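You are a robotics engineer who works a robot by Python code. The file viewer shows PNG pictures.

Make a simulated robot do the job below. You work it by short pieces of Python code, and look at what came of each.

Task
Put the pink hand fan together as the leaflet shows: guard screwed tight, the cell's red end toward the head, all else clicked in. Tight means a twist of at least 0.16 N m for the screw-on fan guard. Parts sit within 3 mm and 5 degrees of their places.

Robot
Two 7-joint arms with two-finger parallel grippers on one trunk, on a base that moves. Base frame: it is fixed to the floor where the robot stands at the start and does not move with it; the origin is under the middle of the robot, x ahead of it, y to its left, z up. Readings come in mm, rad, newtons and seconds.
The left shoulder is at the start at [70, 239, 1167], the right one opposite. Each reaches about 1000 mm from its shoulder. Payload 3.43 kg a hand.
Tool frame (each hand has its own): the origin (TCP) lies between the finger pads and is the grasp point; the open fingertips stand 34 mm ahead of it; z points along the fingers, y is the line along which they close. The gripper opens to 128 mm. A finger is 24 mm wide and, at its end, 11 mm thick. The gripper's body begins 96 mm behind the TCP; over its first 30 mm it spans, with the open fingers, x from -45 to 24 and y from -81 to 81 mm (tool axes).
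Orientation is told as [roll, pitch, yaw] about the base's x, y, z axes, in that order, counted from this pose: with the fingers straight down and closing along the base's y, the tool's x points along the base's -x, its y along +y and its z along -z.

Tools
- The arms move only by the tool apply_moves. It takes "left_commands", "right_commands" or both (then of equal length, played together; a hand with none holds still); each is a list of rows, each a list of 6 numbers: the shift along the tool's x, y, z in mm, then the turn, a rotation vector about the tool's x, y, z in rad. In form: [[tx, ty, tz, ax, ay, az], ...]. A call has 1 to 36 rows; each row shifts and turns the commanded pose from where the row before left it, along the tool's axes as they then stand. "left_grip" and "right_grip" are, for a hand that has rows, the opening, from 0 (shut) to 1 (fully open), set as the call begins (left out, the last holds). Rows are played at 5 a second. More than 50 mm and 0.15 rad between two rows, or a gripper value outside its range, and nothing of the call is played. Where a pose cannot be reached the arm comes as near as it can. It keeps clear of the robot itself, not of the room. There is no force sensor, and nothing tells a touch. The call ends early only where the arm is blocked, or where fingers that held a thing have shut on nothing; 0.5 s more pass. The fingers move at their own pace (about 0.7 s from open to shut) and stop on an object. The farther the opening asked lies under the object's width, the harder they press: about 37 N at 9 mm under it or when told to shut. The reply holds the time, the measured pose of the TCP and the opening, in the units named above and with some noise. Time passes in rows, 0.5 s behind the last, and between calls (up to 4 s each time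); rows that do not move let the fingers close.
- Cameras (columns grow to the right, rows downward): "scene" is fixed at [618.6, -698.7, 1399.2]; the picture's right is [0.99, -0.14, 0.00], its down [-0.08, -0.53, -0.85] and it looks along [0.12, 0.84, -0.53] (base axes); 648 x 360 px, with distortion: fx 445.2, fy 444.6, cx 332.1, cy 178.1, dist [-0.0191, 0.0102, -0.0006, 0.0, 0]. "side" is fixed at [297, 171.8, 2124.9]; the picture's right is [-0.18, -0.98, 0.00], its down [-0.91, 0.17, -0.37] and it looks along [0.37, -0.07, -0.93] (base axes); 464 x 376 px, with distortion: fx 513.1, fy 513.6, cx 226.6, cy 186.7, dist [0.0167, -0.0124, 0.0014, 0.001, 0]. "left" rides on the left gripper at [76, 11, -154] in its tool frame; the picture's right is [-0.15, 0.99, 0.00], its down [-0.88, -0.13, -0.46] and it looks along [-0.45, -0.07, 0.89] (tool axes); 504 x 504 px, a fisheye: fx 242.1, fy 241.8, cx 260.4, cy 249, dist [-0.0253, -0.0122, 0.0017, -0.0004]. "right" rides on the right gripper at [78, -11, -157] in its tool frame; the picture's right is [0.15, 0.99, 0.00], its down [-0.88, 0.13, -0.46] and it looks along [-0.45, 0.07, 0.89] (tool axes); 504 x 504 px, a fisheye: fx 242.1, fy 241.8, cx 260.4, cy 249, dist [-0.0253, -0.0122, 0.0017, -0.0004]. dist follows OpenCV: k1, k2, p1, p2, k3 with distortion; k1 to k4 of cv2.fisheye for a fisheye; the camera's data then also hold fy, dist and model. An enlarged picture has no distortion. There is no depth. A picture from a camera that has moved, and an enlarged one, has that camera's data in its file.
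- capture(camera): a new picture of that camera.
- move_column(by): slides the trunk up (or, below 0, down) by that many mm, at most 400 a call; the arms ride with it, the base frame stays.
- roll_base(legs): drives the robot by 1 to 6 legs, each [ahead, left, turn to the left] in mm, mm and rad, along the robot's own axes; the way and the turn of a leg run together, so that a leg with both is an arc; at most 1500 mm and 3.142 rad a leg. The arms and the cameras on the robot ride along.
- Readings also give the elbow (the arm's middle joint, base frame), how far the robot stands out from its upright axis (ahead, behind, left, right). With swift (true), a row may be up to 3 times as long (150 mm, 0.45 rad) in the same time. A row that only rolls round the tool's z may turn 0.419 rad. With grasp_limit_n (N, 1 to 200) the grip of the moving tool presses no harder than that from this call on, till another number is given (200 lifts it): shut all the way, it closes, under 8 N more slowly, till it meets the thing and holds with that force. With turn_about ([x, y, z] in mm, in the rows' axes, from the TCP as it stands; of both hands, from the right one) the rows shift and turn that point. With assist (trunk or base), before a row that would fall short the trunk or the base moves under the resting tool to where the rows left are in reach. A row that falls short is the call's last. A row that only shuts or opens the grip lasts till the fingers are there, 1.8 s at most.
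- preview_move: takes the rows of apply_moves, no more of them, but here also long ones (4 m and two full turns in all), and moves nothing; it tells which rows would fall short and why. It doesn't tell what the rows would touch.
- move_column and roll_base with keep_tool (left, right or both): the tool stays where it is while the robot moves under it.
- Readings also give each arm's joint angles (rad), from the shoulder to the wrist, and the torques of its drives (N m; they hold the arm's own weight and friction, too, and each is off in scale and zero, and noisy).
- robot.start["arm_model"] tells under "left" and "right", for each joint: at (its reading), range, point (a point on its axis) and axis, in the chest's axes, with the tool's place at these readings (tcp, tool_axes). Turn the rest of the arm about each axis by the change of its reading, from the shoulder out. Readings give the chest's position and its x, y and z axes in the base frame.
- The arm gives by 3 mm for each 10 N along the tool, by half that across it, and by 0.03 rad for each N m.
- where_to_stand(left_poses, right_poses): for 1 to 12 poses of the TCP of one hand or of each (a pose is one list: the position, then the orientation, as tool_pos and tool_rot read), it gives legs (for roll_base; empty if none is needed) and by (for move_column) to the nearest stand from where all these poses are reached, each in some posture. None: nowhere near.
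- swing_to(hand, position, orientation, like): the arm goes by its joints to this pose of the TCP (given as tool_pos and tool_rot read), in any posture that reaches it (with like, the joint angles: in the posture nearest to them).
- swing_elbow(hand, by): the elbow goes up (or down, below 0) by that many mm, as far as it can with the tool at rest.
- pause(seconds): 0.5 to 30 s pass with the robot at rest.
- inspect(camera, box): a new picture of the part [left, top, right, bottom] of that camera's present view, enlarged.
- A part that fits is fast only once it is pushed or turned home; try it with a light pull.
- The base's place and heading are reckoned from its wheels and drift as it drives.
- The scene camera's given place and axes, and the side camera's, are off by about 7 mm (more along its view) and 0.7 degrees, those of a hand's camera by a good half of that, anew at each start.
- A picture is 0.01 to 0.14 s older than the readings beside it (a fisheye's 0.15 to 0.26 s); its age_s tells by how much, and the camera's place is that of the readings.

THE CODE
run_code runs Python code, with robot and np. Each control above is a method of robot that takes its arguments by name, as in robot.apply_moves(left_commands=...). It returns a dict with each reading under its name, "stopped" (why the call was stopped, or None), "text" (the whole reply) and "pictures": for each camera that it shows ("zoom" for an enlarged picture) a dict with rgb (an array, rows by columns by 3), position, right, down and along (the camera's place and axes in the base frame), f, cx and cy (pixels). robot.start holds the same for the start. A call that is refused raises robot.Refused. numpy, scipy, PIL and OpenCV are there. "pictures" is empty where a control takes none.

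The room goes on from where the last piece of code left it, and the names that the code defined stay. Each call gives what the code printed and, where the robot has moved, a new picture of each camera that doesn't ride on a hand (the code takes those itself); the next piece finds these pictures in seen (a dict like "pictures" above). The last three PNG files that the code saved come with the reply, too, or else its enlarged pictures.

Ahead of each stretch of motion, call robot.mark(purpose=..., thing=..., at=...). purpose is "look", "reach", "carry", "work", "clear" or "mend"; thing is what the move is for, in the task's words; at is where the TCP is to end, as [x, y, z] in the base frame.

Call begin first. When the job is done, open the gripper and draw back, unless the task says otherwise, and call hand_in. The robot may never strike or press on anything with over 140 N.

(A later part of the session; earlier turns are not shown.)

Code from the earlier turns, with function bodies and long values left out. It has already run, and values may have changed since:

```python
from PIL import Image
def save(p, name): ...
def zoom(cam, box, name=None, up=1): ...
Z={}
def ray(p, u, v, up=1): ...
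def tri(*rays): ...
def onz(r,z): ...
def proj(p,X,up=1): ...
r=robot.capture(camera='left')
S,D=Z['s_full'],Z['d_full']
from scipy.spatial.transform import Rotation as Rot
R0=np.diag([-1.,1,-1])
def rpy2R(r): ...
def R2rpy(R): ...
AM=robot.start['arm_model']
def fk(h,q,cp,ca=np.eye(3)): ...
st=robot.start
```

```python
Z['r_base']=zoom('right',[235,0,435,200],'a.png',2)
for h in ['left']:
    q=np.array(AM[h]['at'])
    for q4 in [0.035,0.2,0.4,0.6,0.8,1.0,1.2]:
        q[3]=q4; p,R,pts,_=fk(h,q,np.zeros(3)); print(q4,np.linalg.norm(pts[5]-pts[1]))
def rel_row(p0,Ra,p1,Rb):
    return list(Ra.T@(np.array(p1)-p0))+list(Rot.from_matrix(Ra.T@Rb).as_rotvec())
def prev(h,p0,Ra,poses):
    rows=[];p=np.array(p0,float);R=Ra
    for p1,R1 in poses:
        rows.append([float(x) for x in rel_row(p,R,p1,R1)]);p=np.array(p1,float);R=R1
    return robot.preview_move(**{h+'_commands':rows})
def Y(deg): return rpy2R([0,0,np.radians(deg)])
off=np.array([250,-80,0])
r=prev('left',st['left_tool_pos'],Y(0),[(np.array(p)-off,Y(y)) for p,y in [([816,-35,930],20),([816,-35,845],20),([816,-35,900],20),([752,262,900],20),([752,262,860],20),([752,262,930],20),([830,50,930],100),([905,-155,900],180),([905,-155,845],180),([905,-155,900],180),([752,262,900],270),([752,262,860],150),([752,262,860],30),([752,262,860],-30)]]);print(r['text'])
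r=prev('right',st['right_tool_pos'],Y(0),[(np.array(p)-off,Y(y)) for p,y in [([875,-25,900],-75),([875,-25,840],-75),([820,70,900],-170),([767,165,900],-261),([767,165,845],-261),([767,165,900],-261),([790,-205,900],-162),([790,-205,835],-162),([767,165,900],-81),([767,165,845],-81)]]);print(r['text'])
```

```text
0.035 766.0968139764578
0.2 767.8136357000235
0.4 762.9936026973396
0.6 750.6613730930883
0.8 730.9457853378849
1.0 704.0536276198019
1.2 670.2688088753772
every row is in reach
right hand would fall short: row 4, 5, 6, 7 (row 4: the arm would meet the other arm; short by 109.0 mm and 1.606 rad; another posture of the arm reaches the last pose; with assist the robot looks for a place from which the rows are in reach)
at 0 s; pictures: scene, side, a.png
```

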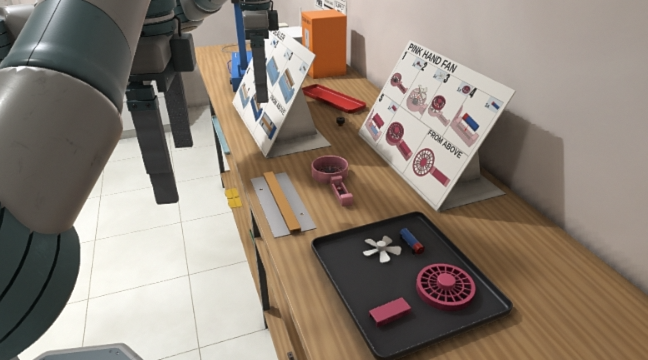

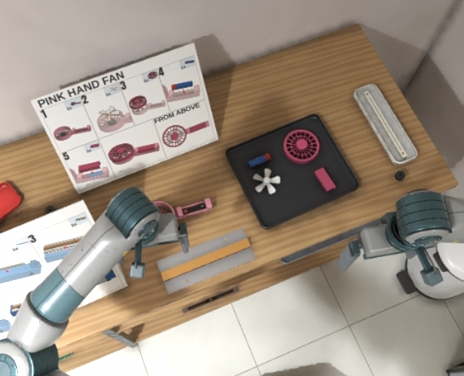

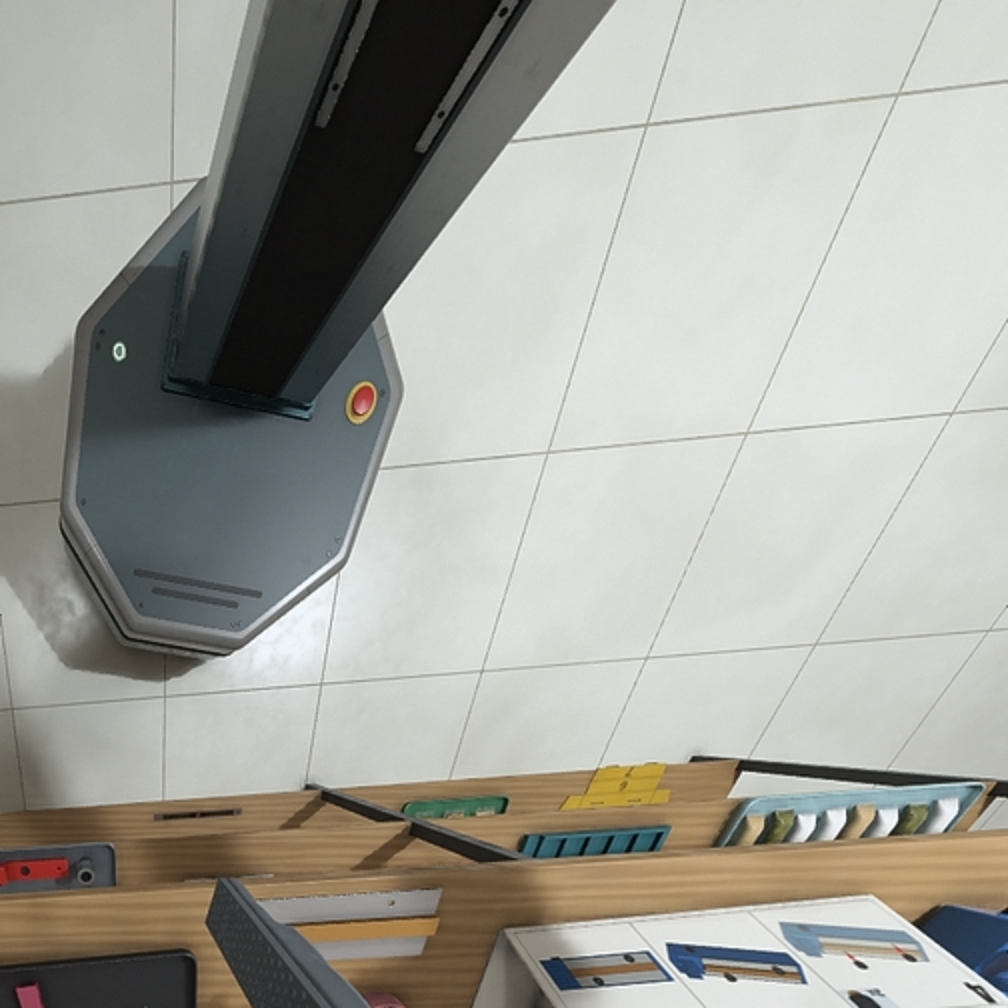

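```python
B=Z['r_base']
for z in [0,100,200,280]:
    print(z,[onz(ray(B,*uv,2),z)[:2] for uv in [(125,643),(235,653),(345,563),(60,522),(310,787),(695,757)]])
Z['rf1']=zoom('right',[130,180,214,264],'a.png',2)
Z['rf2']=zoom('right',[305,205,389,289],'b.png',2)
def toolrays(p,pos,rot,uv,up=2):
    R=rpy2R(rot);o,d=ray(p,*uv,up);return R.T@(o-pos),R.T@d
for k,uv in [('lf1',(716,189)),('lf1',(786,414)),('lf2',(207,221)),('lf2',(208,463))]:
    o,d=toolrays(Z[k],st['left_tool_pos'],st['left_tool_rot'],uv);print(o,onz((o,d),34))
```

```text
0 [array([ 260.65, -105.66]), array([240.57, 173.74]), array([ 29.85, 373.87]), array([  55.8 , -295.34]), array([524.62, 487.17]), array([ 289.4 , 1519.72])]
100 [array([ 272.58, -112.28]), array([254.07, 145.39]), array([ 59.73, 329.96]), array([  83.66, -287.22]), array([516.03, 434.45]), array([ 299.09, 1386.72])]
200 [array([ 284.51, -118.91]), array([267.56, 117.04]), array([ 89.6 , 286.05]), array([ 111.52, -279.1 ]), array([507.44, 381.73]), array([ 308.79, 1253.72])]
280 [array([ 294.05, -124.21]), array([278.35,  94.36]), array([113.5 , 250.92]), array([ 133.8 , -272.61]), array([500.56, 339.56]), array([ 316.54, 1147.32])]
[  76.5    10.78 -156.25] [  5.72 -66.46  34.  ]
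[  76.5    10.78 -156.25] [-16.71 -66.65  34.  ]
[  76.5    10.78 -156.25] [ 5.19 58.96 34.  ]
[  76.5    10.78 -156.25] [-17.18  58.71  34.  ]
at 0 s; pictures: a.png, b.png
```

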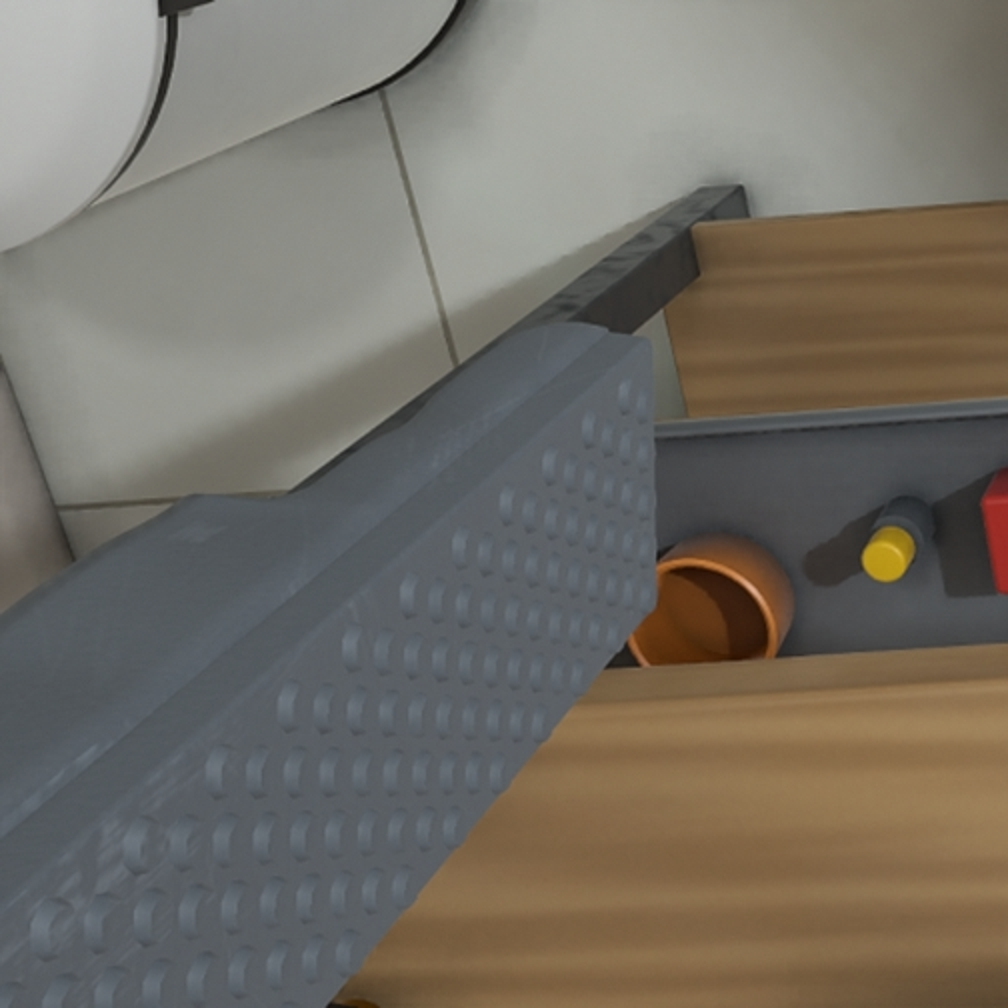

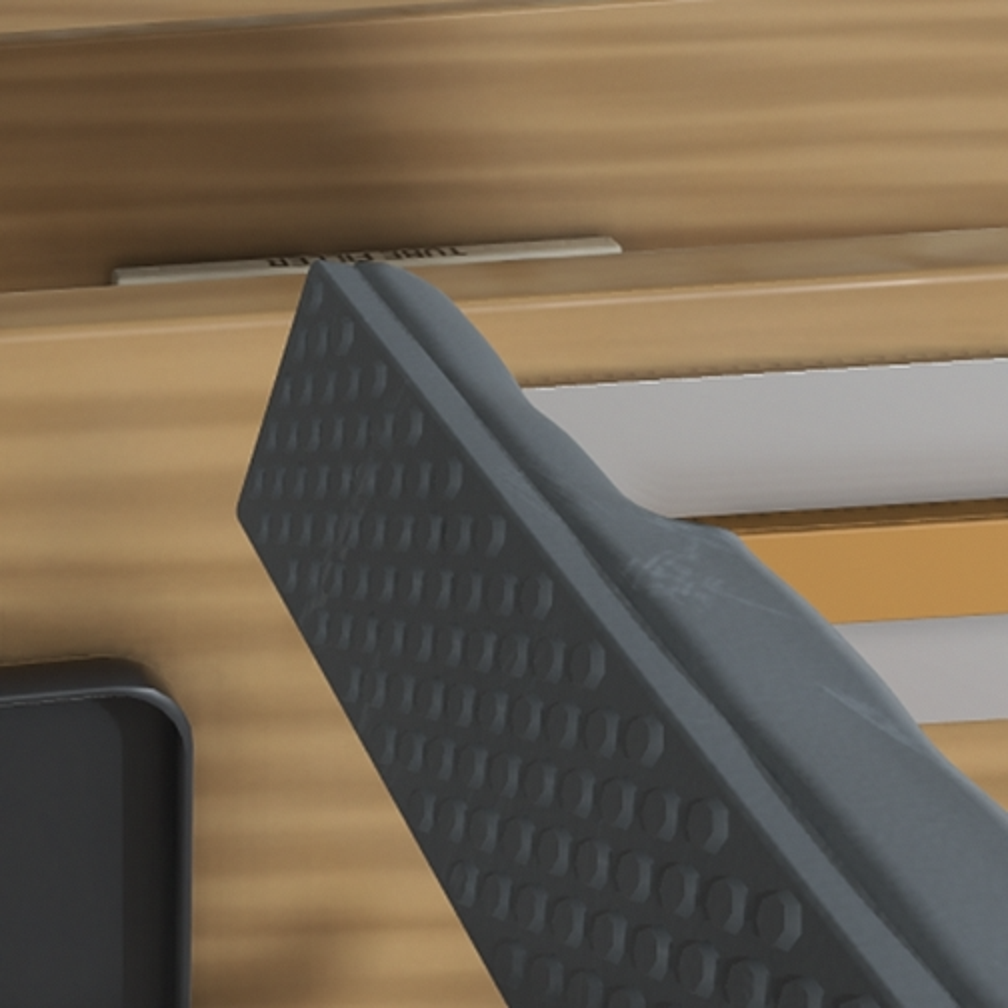

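```python
CAMS={}
def fullproj(p,X):
    X=np.atleast_2d(X)-p['position']; x=X@p['right'];y=X@p['down'];z=X@p['along']
    if p.get('model')=='fisheye':
        r=np.hypot(x,y);th=np.arctan2(r,z);k=p['dist'];td=th*(1+k[0]*th**2+k[1]*th**4+k[2]*th**6+k[3]*th**8)
        return np.stack([p['f']*td*x/r+p['cx'],p['fy']*td*y/r+p['cy']],1)
    return np.stack([p['f']*x/z+p['cx'],p['f']*y/z+p['cy']],1)
LAST=dict(st)
def look(cam,X,key,mag=6,name=None,up=2):
    p=robot.capture(camera=cam)['pictures'][cam]
    H,W=p['rgb'].shape[:2];u,v=fullproj(p,np.array(X,float))[0]
    w=W/mag;h=H/mag
    l=int(round(np.clip(u-w/2,0,W-w)));t=int(round(np.clip(v-h/2,0,H-h)))
    z=zoom(cam,[l,t,int(round(l+w)),int(round(t+h))],name,up)
    z=dict(z);z['cam']=cam;z['t']=LAST['t']
    if cam in('left','right'):
        z['tp']=np.array(LAST[cam+'_tool_pos']);z['tr']=np.array(LAST[cam+'_tool_rot']);z['w']=LAST[cam+'_grip_width']
    Z[key]=z;return z
PT=dict(head=[752,262,820],bay=[767,165,815],rotor=[816,-35,812],cell=[877,-27,810],guard=[905,-155,815],cover=[793,-196,806],plate=[660,70,800],plate2=[600,260,800],leaf=[975,110,830])
for c in ['scene','side']:
    for k,X in PT.items(): look(c,X,c+'0_'+k)
for k in ['head','bay','plate','plate2','cover']: look('left',PT[k],'left0_'+k)
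for k in ['rotor','cover','plate2']: look('right',PT[k],'right0_'+k)
for k,uv in [('rf1',(650,338)),('rf1',(656,607)),('rf2',(316,262)),('rf2',(237,515))]:
    o,d=toolrays(Z[k],st['right_tool_pos'],st['right_tool_rot'],uv);print(o,onz((o,d),34))
robot.mark(purpose='reach',thing='fan rotor on the tray',at=[844,186,1063])
r=robot.roll_base(legs=[[245,-85,0]]);LAST=r;print(r['text'])
save(robot.capture(camera='left')['pictures']['left'],'a.png')
save(robot.capture(camera='right')['pictures']['right'],'b.png')
```

```text
[  76.12  -11.62 -156.35] [ 13.28 -70.46  34.  ]
[  76.12  -11.62 -156.35] [-10.97 -70.2   34.  ]
[  76.12  -11.62 -156.35] [13.54 62.51 34.  ]
[  76.12  -11.62 -156.35] [-10.43  62.49  34.  ]
t: 2.6
left_tool_pos: [850.7, 186.7, 1063.8]
left_tool_rot: [0.0, 0.004, 0.004]
left_grip_width: 128.0
left_joint angles: [1.522, 0.756, -1.119, 1.756, -1.529, 1.988, -2.14]
left_joint torques: [21.28, 1.79, 6.84, -0.42, 0.25, -0.35, 0.14]
left_elbow: [648.4, 425.9, 1164.5]
right_tool_pos: [743.1, -264.2, 1129.3]
right_tool_rot: [0.0, 0.003, 0.003]
right_grip_width: 128.1
right_joint angles: [1.663, 0.648, -1.091, 2.03, -1.243, 2.011, -1.669]
right_joint torques: [25.42, 1.25, 9.56, 0.6, 0.41, 0.21, 0.45]
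right_elbow: [677.2, -560.4, 1216.2]
trunk travel left (down, up): [-647.0, 293.0]
robot x, y, heading: [249.6, -89.3, 0.007]
stands out: [657.0, 299.0, 597.0, 556.0]
chest position: [255.7, -87.0, 1166.3]
chest axes: [[1.0, 0.0042, -0.0048], [-0.0042, 1.0, -0.0001], [0.0048, 0.0002, 1.0]]
at 3 s; pictures: scene, side, a.png, b.png
```

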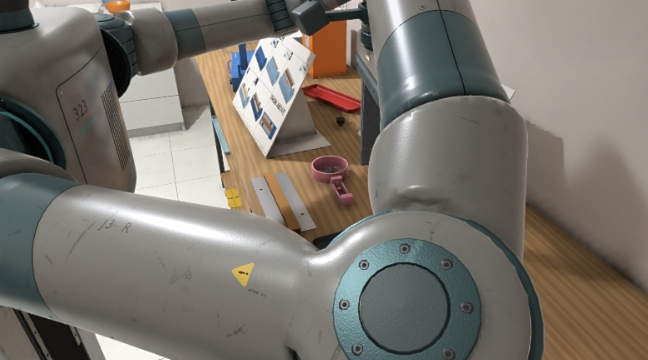

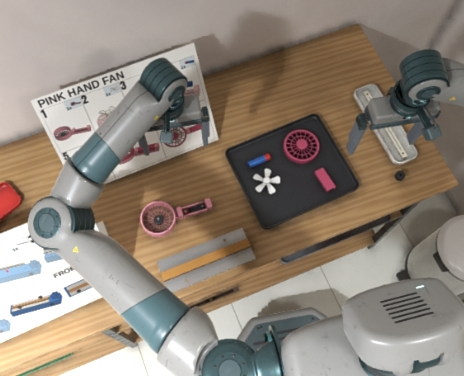

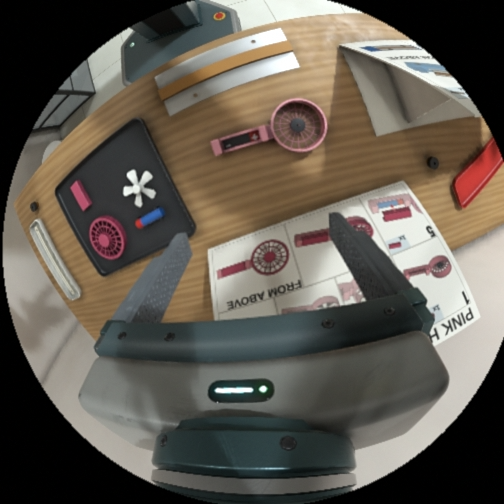

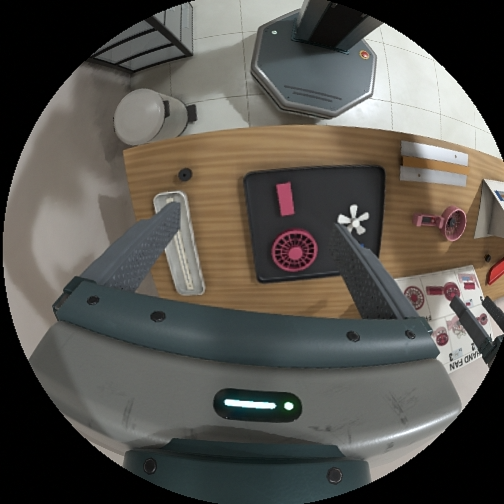

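```python
def sheet(keys,name,cols=3,size=504):
    ims=[Image.fromarray(Z[k]['rgb'].astype(np.uint8)) for k in keys]
    rows=(len(ims)+cols-1)//cols
    w=max(i.width for i in ims);h=max(i.height for i in ims)
    S=Image.new('RGB',(cols*w,rows*h))
    for i,im in enumerate(ims): S.paste(im,((i%cols)*w,(i//cols)*h))
    S.save(name)
for c in ['left','right']:
    for k,X in PT.items(): look(c,X,c+'1_'+k)
look('side',PT['head'],'side1_head');look('side',PT['bay'],'side1_bay');look('scene',PT['head'],'scene1_head')
sheet(['left1_'+k for k in PT],'a.png')
sheet(['right1_'+k for k in PT],'b.png')
sheet(['side1_head','side1_bay']+['side0_'+k for k in list(PT)[2:]],'c.png')
```

```text
at 3 s; pictures: a.png, b.png, c.png
```

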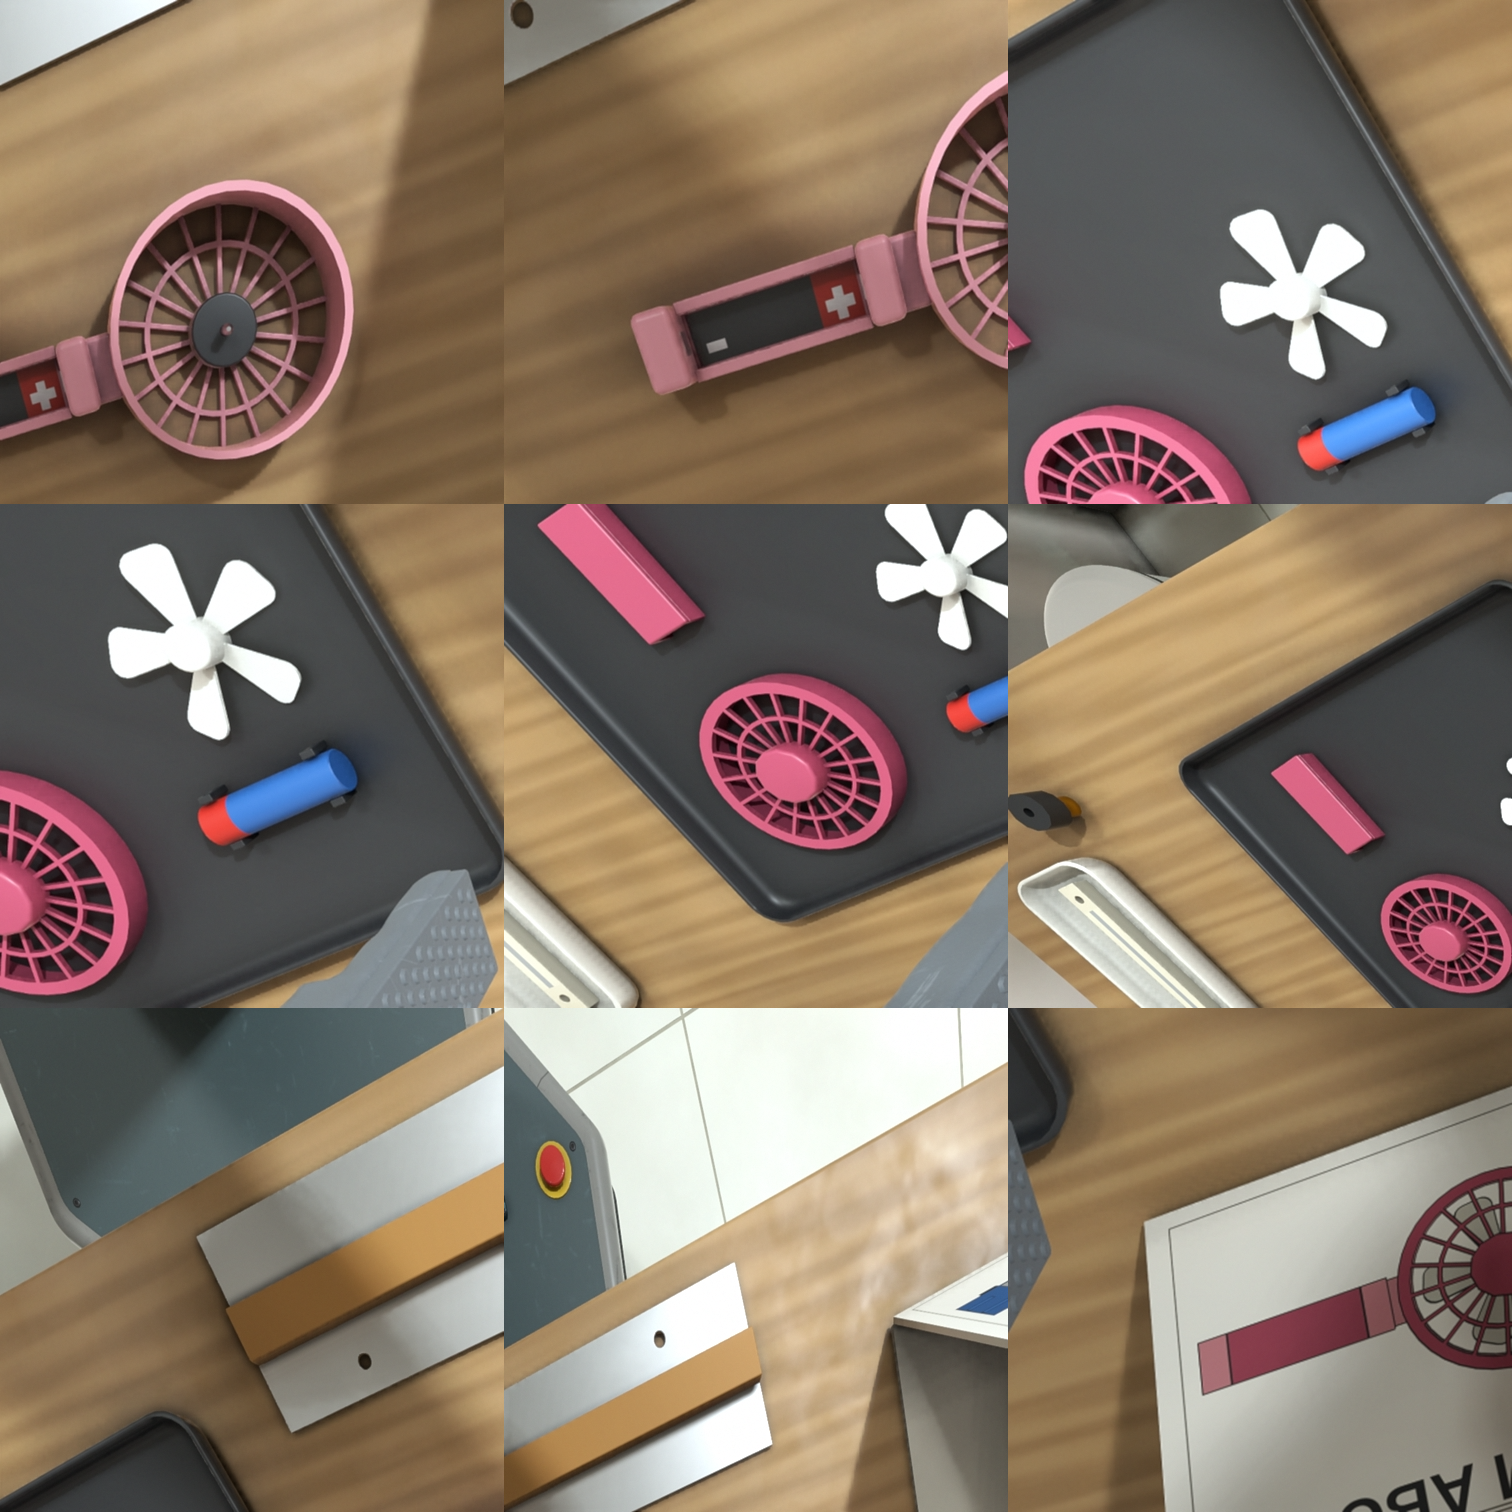

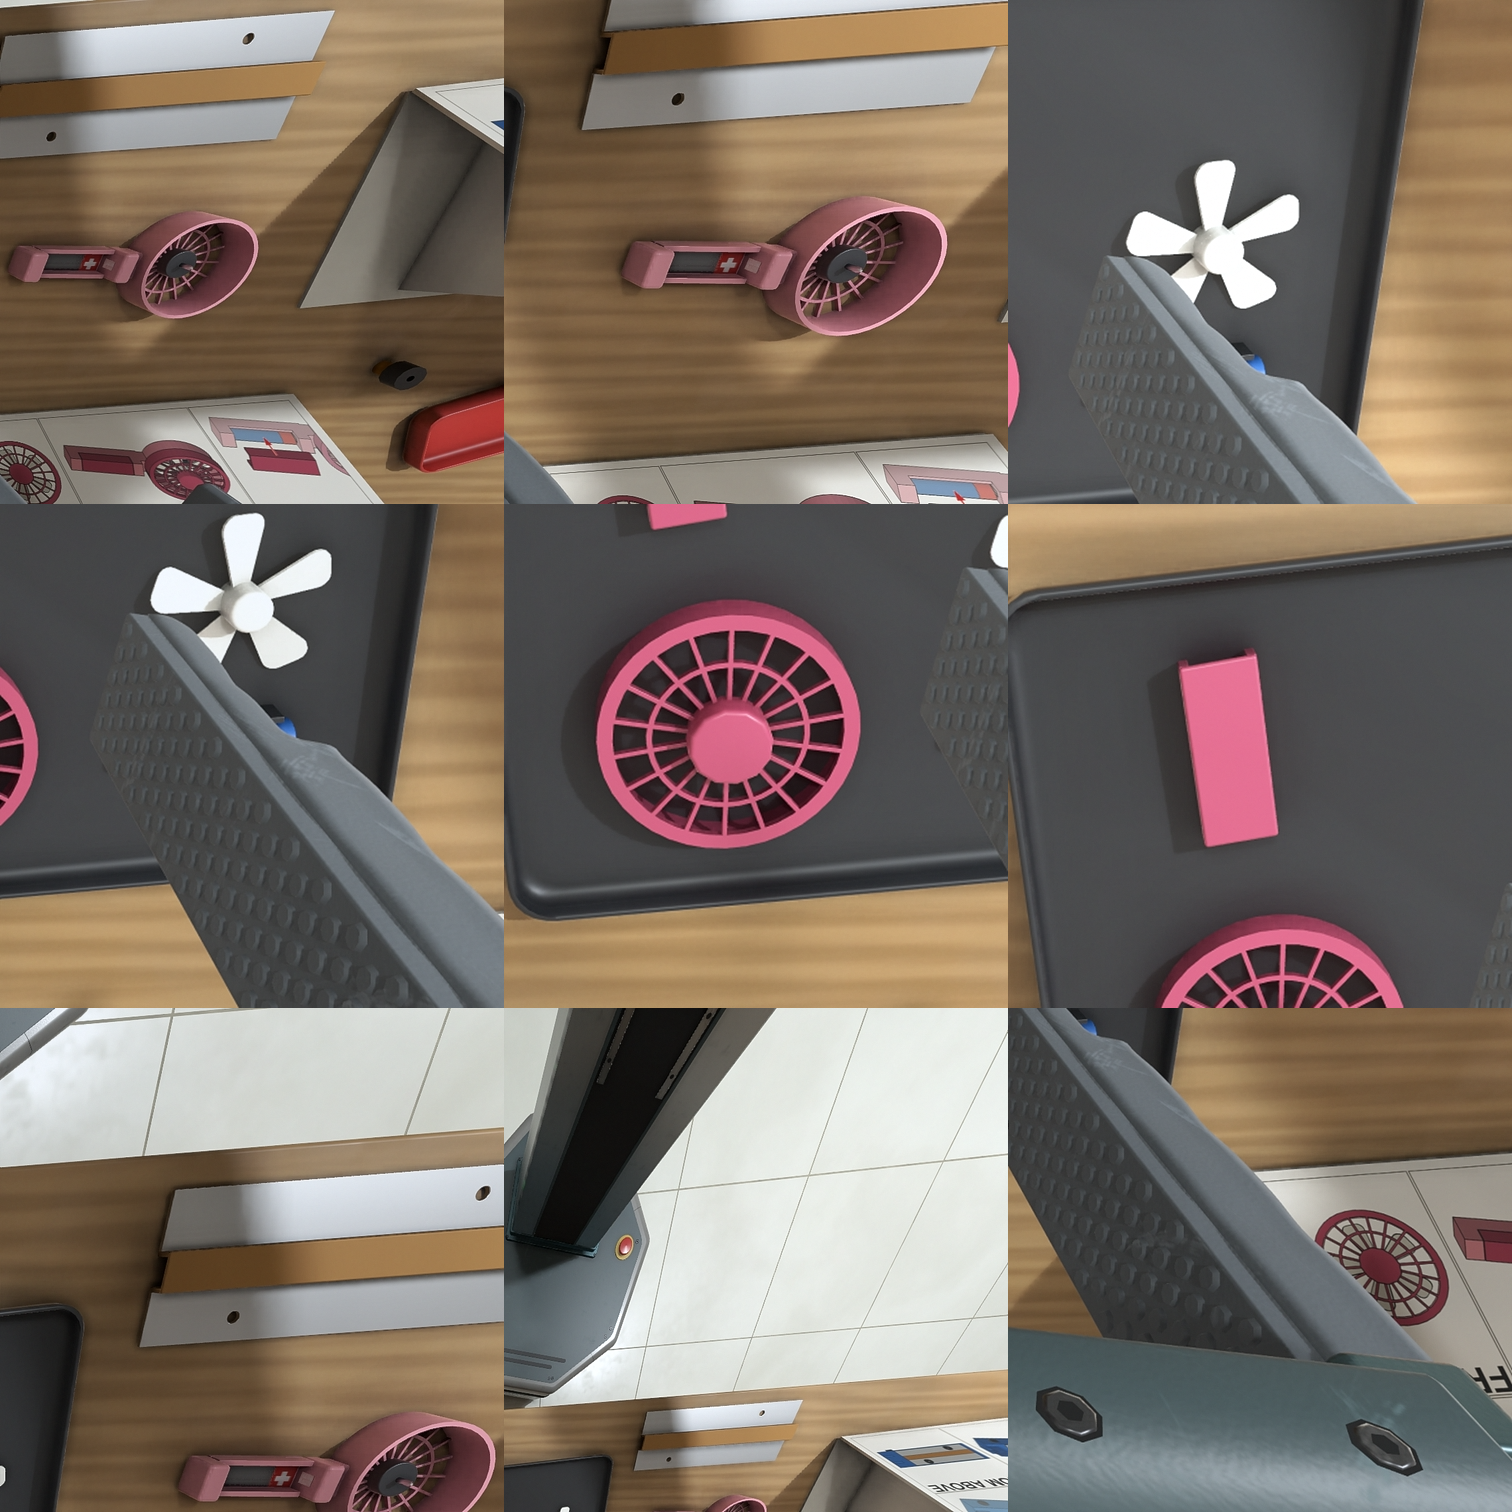

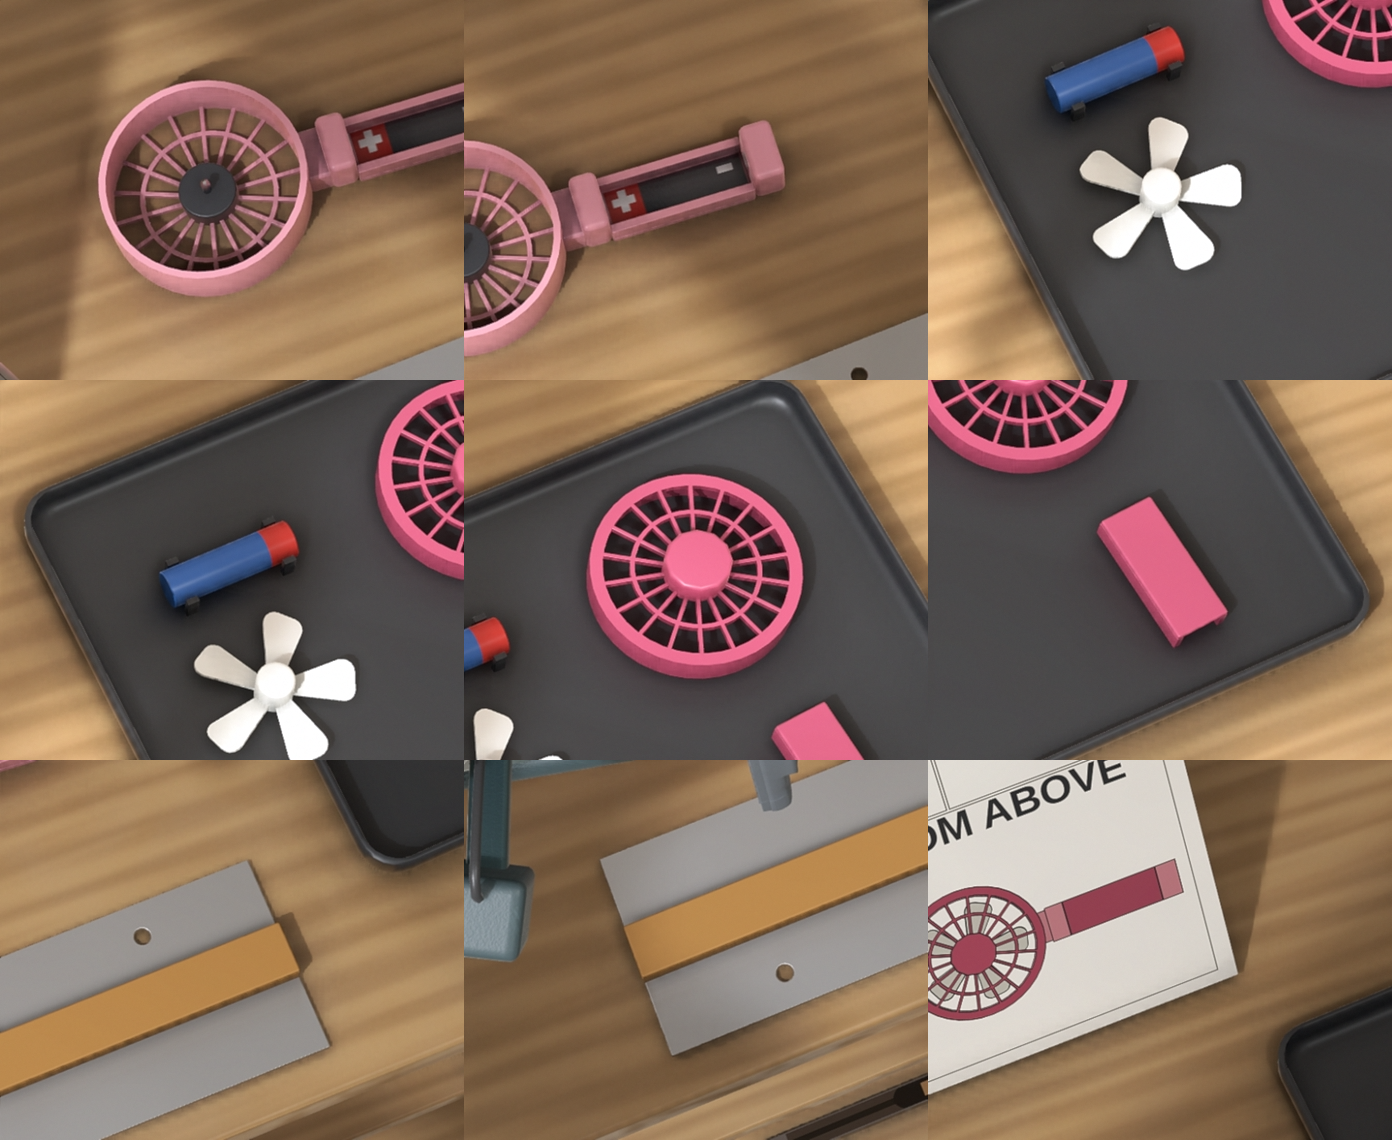

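```python
sheet(['scene0_'+k for k in ['head','rotor','guard','cover','plate','plate2','leaf','bay']],'a.png',cols=2)
sheet(['left0_'+k for k in ['head','bay','plate','plate2','cover']]+['right0_'+k for k in ['rotor','cover','plate2']],'b.png')
```

```text
at 3 s; pictures: a.png, b.png
```

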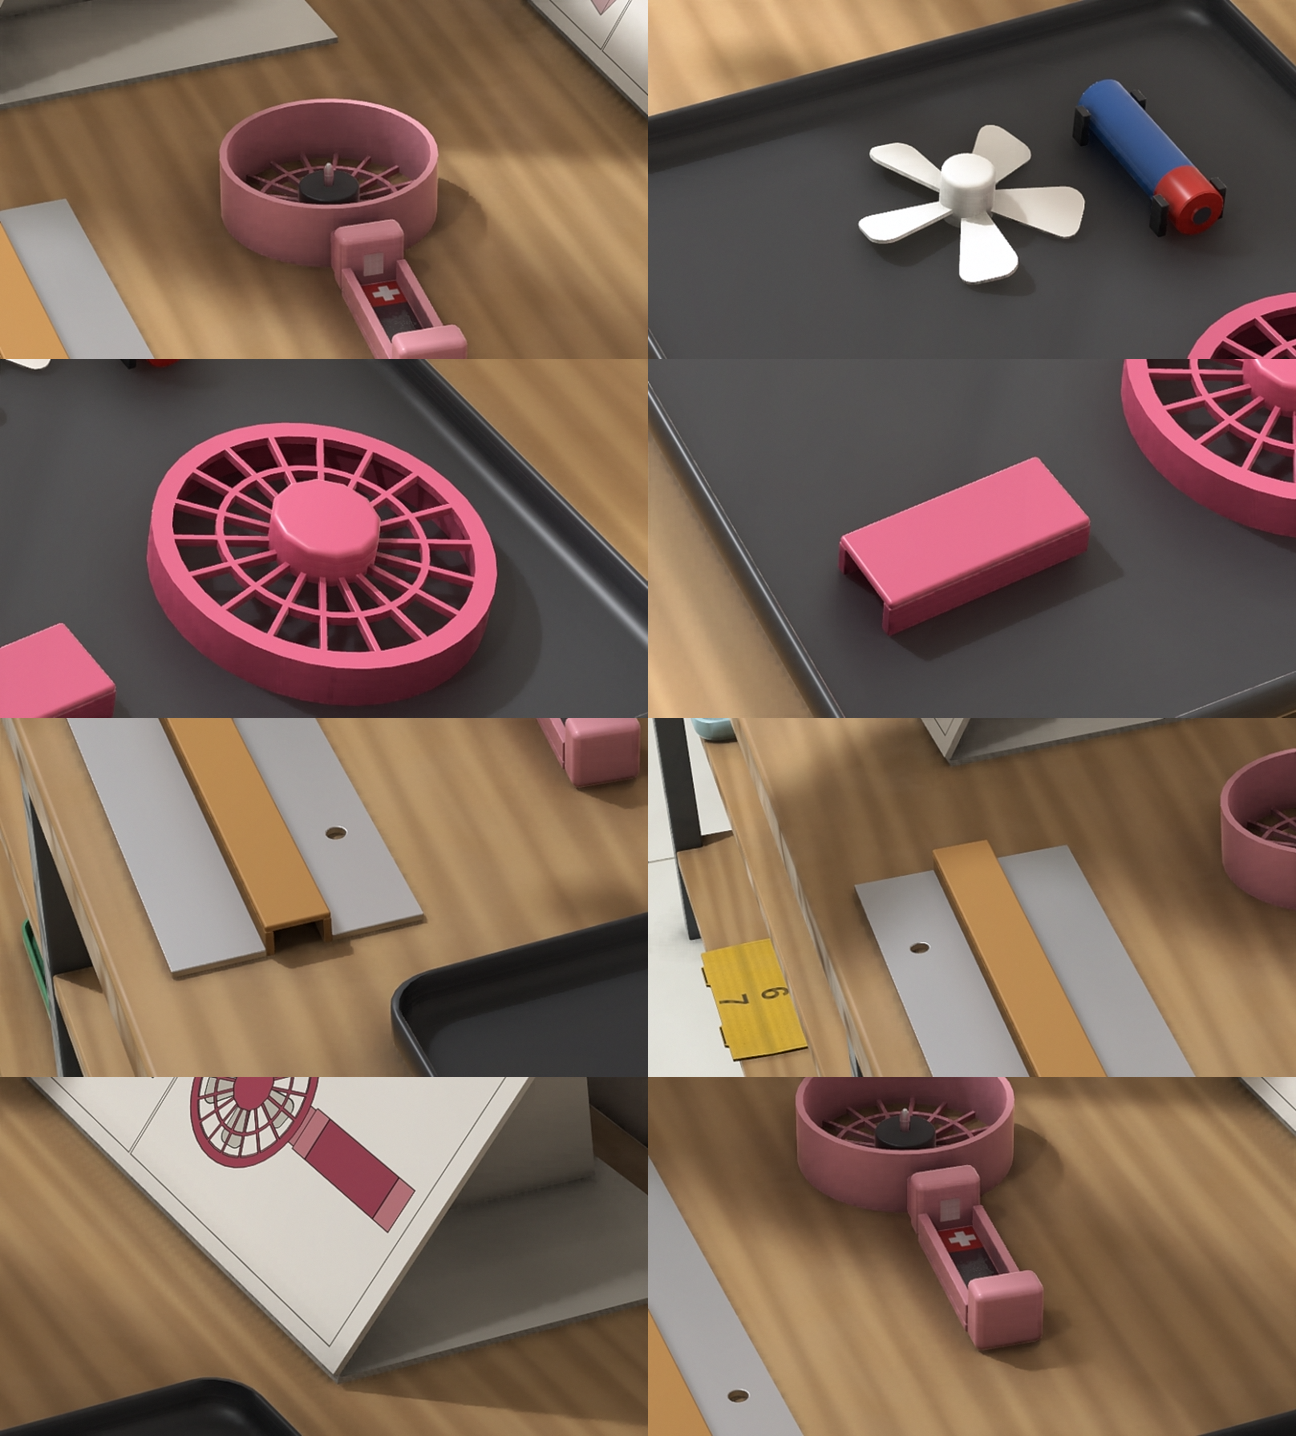

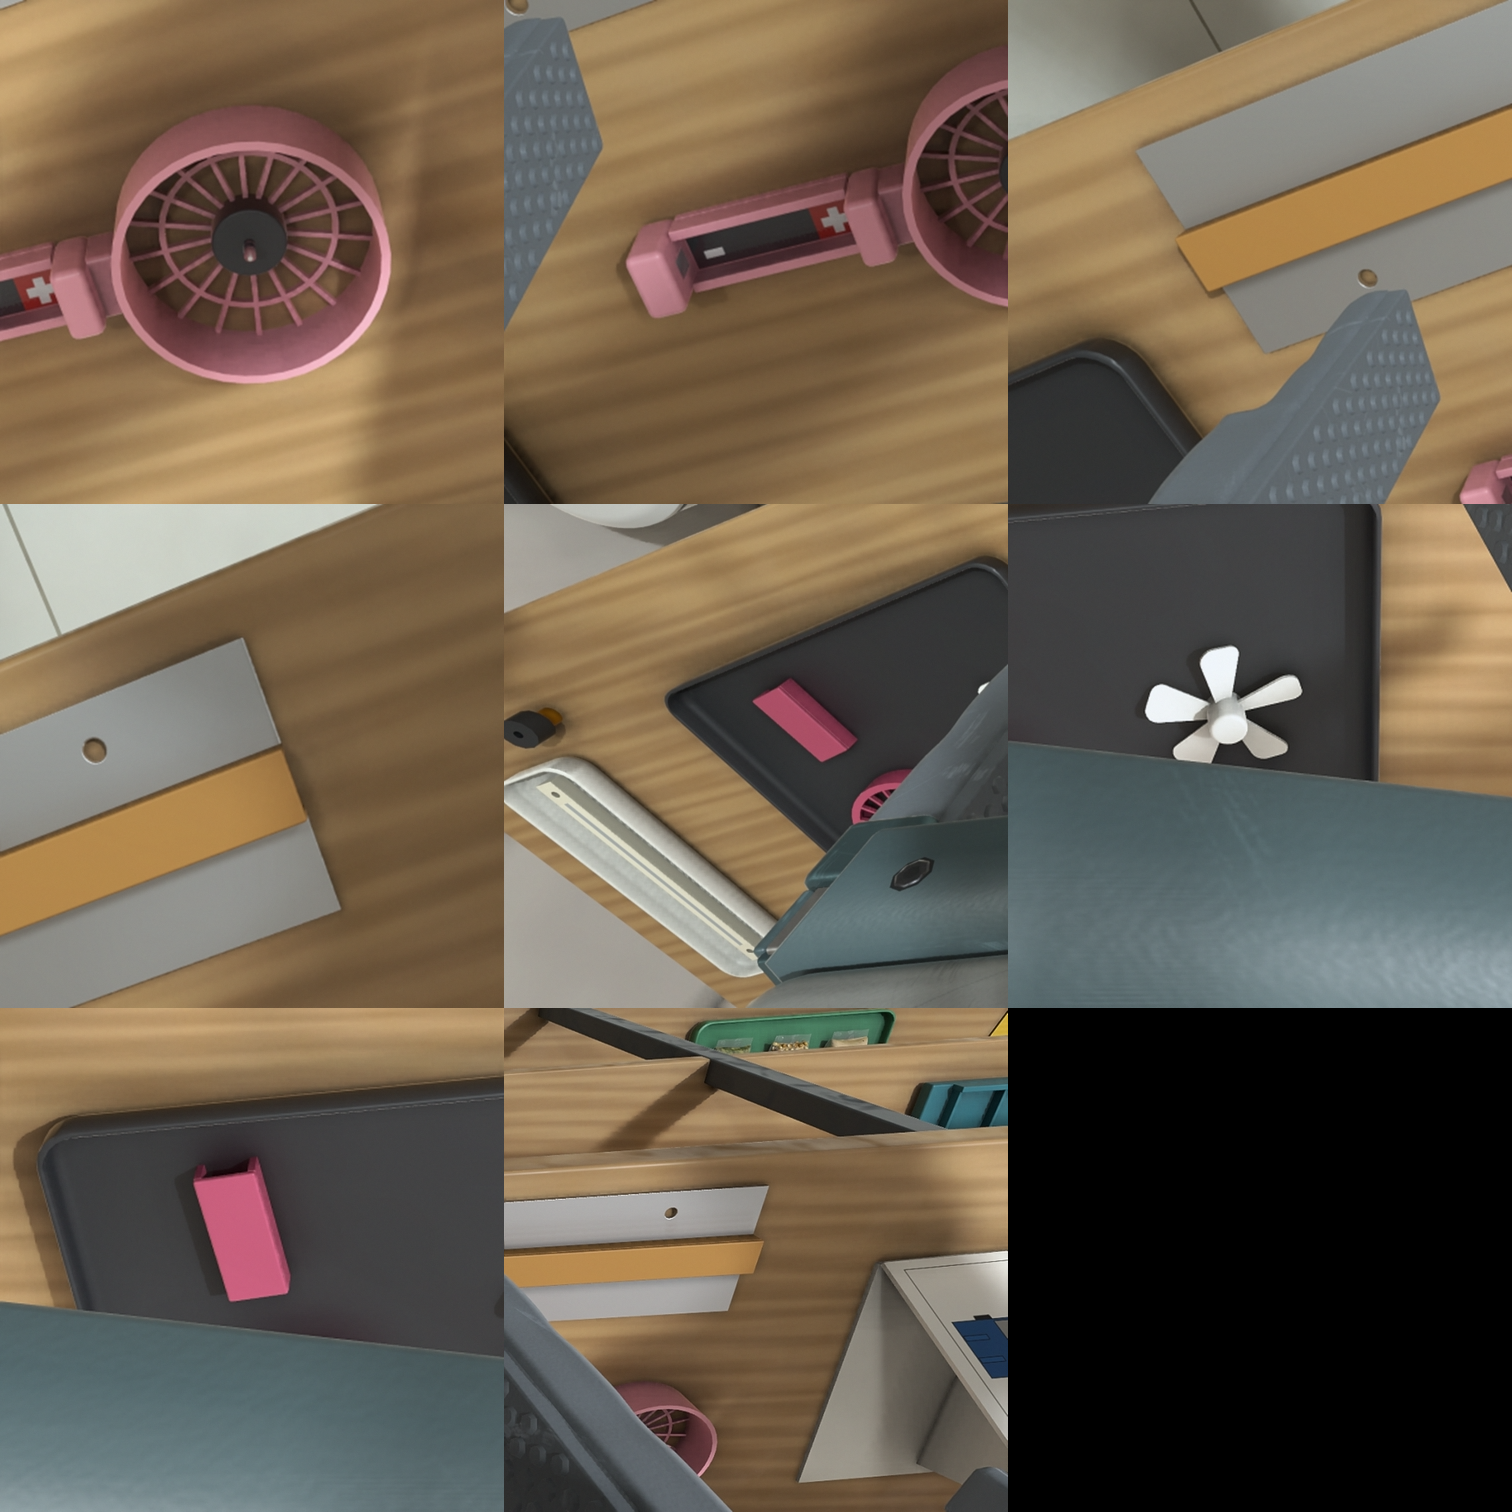

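```python
for k,h in [('lf1','left'),('lf2','left'),('rf1','right'),('rf2','right')]:
    Z[k]=dict(Z[k]);Z[k].update(cam=h,t=0.0,tp=np.array(st[h+'_tool_pos']),tr=np.array(st[h+'_tool_rot']),w=st[h+'_grip_width'])
for k in ['s_body','s_rot','s_guard','s_fing']: Z[k]=dict(Z[k]);Z[k].update(cam='scene',t=0.0)
def camR(p):
    M=np.stack([p['right'],p['down'],p['along']],1);U,_,Vt=np.linalg.svd(M);return U@Vt
for k in ['left0_head','left1_head','right0_rotor','right1_rotor']:
    p=Z[k];R=rpy2R(p['tr']);print(k,R.T@(p['position']-p['tp']),Rot.from_matrix(R.T@camR(p)).as_rotvec()*1000)
OBS=[]
def addpts(name,lst):
    for k,u,v in lst:
        H,W=Z[k]['rgb'].shape[:2];OBS.append((name,k,u%W,v%H))
addpts('plus',[('left1_head',43,395),('left1_bay',840,302),('right1_bay',729,264),('right1_head',90,264),('side1_head',371,141),('side1_bay',624,202),('scene0_head',386,293),('scene0_bay',962,1239),('left0_bay',835,219)])
addpts('minus',[('left1_bay',716,345),('side1_bay',724,168),('left0_bay',714,252)])
addpts('motor',[('left1_head',225,330),('right1_bay',847,265),('side1_head',207,189.5),('scene0_head',329,186),('left0_head',249,242)])
addpts('hA',[('left1_plate',365,1361),('right1_plate',234,1317),('side0_plate',142,936),('scene0_plate',336,833),('left0_plate',1367.5,278)])
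addpts('hB',[('left1_plate2',659.5,1338),('right1_plate',483,1193),('right1_head',248.5,38),('side0_plate2',785,972),('scene0_plate2',919.5,947),('left0_plate2',94.5,750),('right0_plate2',671,1213)])
addpts('P1',[('left1_plate2',735,1262),('right1_head',335,11),('side0_plate2',673,1054),('scene0_plate2',855,885),('left0_plate2',244,638),('right0_plate2',769,1186)])
addpts('P2',[('left1_plate2',772,1444),('right1_head',277,139),('side0_plate2',600,859),('scene0_plate2',1067,846),('left0_plate2',341,909),('right0_plate2',728,1310)])
addpts('P3',[('left1_plate',292,1432),('right1_plate',140,1347),('side0_plate',248,859),('scene0_plate',423,914),('left0_plate',1268,353)])
addpts('P4',[('left1_plate',197,1237),('right1_plate',175,1189),('side0_plate',330,1045),('scene0_plate',173,972),('left0_plate',1138,151)])
addpts('c1',[('right1_cover',1278,835),('side0_cover',1099,524),('scene0_cover',1037,457),('right0_cover',288,1293)])
addpts('c2',[('right1_cover',1205,846),('left1_guard',653,645),('side0_cover',1150,497),('scene0_cover',1090,521),('right0_cover',230,1301),('left0_cover',824,762)])
addpts('c3',[('right1_cover',1180,668),('left1_guard',538,525),('side0_cover',1227,613),('scene0_cover',890,606),('right0_cover',194,1180),('left0_cover',753,702)])
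addpts('c4',[('right1_cover',1257,656),('side0_cover',1176,640),('scene0_cover',840,541),('right0_cover',255,1172)])
addpts('L1',[('left1_leaf',1169,1229),('side0_leaf',1217,969),('scene0_leaf',331,1345)])
addpts('L2',[('left1_leaf',1198,1343),('side0_leaf',1183,892),('scene0_leaf',389,1232)])
addpts('L3',[('left1_leaf',1203,1395),('side0_leaf',1174,859),('scene0_leaf',415,1190)])
addpts('SC',[('right1_head',301,307),('scene0_head',337,39),('right0_plate2',799,1482)])
addpts('knob',[('right1_guard',730,744),('left1_guard',787,775),('side0_guard',699,561),('scene0_guard',325,519)])
addpts('hub',[('right1_rotor',1223,253),('right0_rotor',1230,727),('side0_rotor',1162,186),('scene0_rotor',967,170),('left1_cell',192,647)])
FING=[('lf1',716,189,1,-1),('lf1',786,414,-1,-1),('lf2',207,221,1,1),('lf2',208,463,-1,1),('rf1',650,338,1,-1),('rf1',656,607,-1,-1),('rf2',316,262,1,1),('rf2',237,515,-1,1)]
FING=[(k,(u+.5)/2-.5,(v+.5)/2-.5,sx,sy) for k,u,v,sx,sy in FING]
```

```text
left0_head [  76.5    10.78 -156.25] [-348.93 -407.93 1684.04]
left1_head [  77.18   11.61 -155.49] [-350.23 -405.9  1680.61]
right0_rotor [  76.12  -11.62 -156.35] [-390.85 -336.79 1395.46]
right1_rotor [  77.    -11.57 -155.87] [-390.53 -334.36 1393.68]
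at 3 s; pictures: none, as the robot has not moved
```

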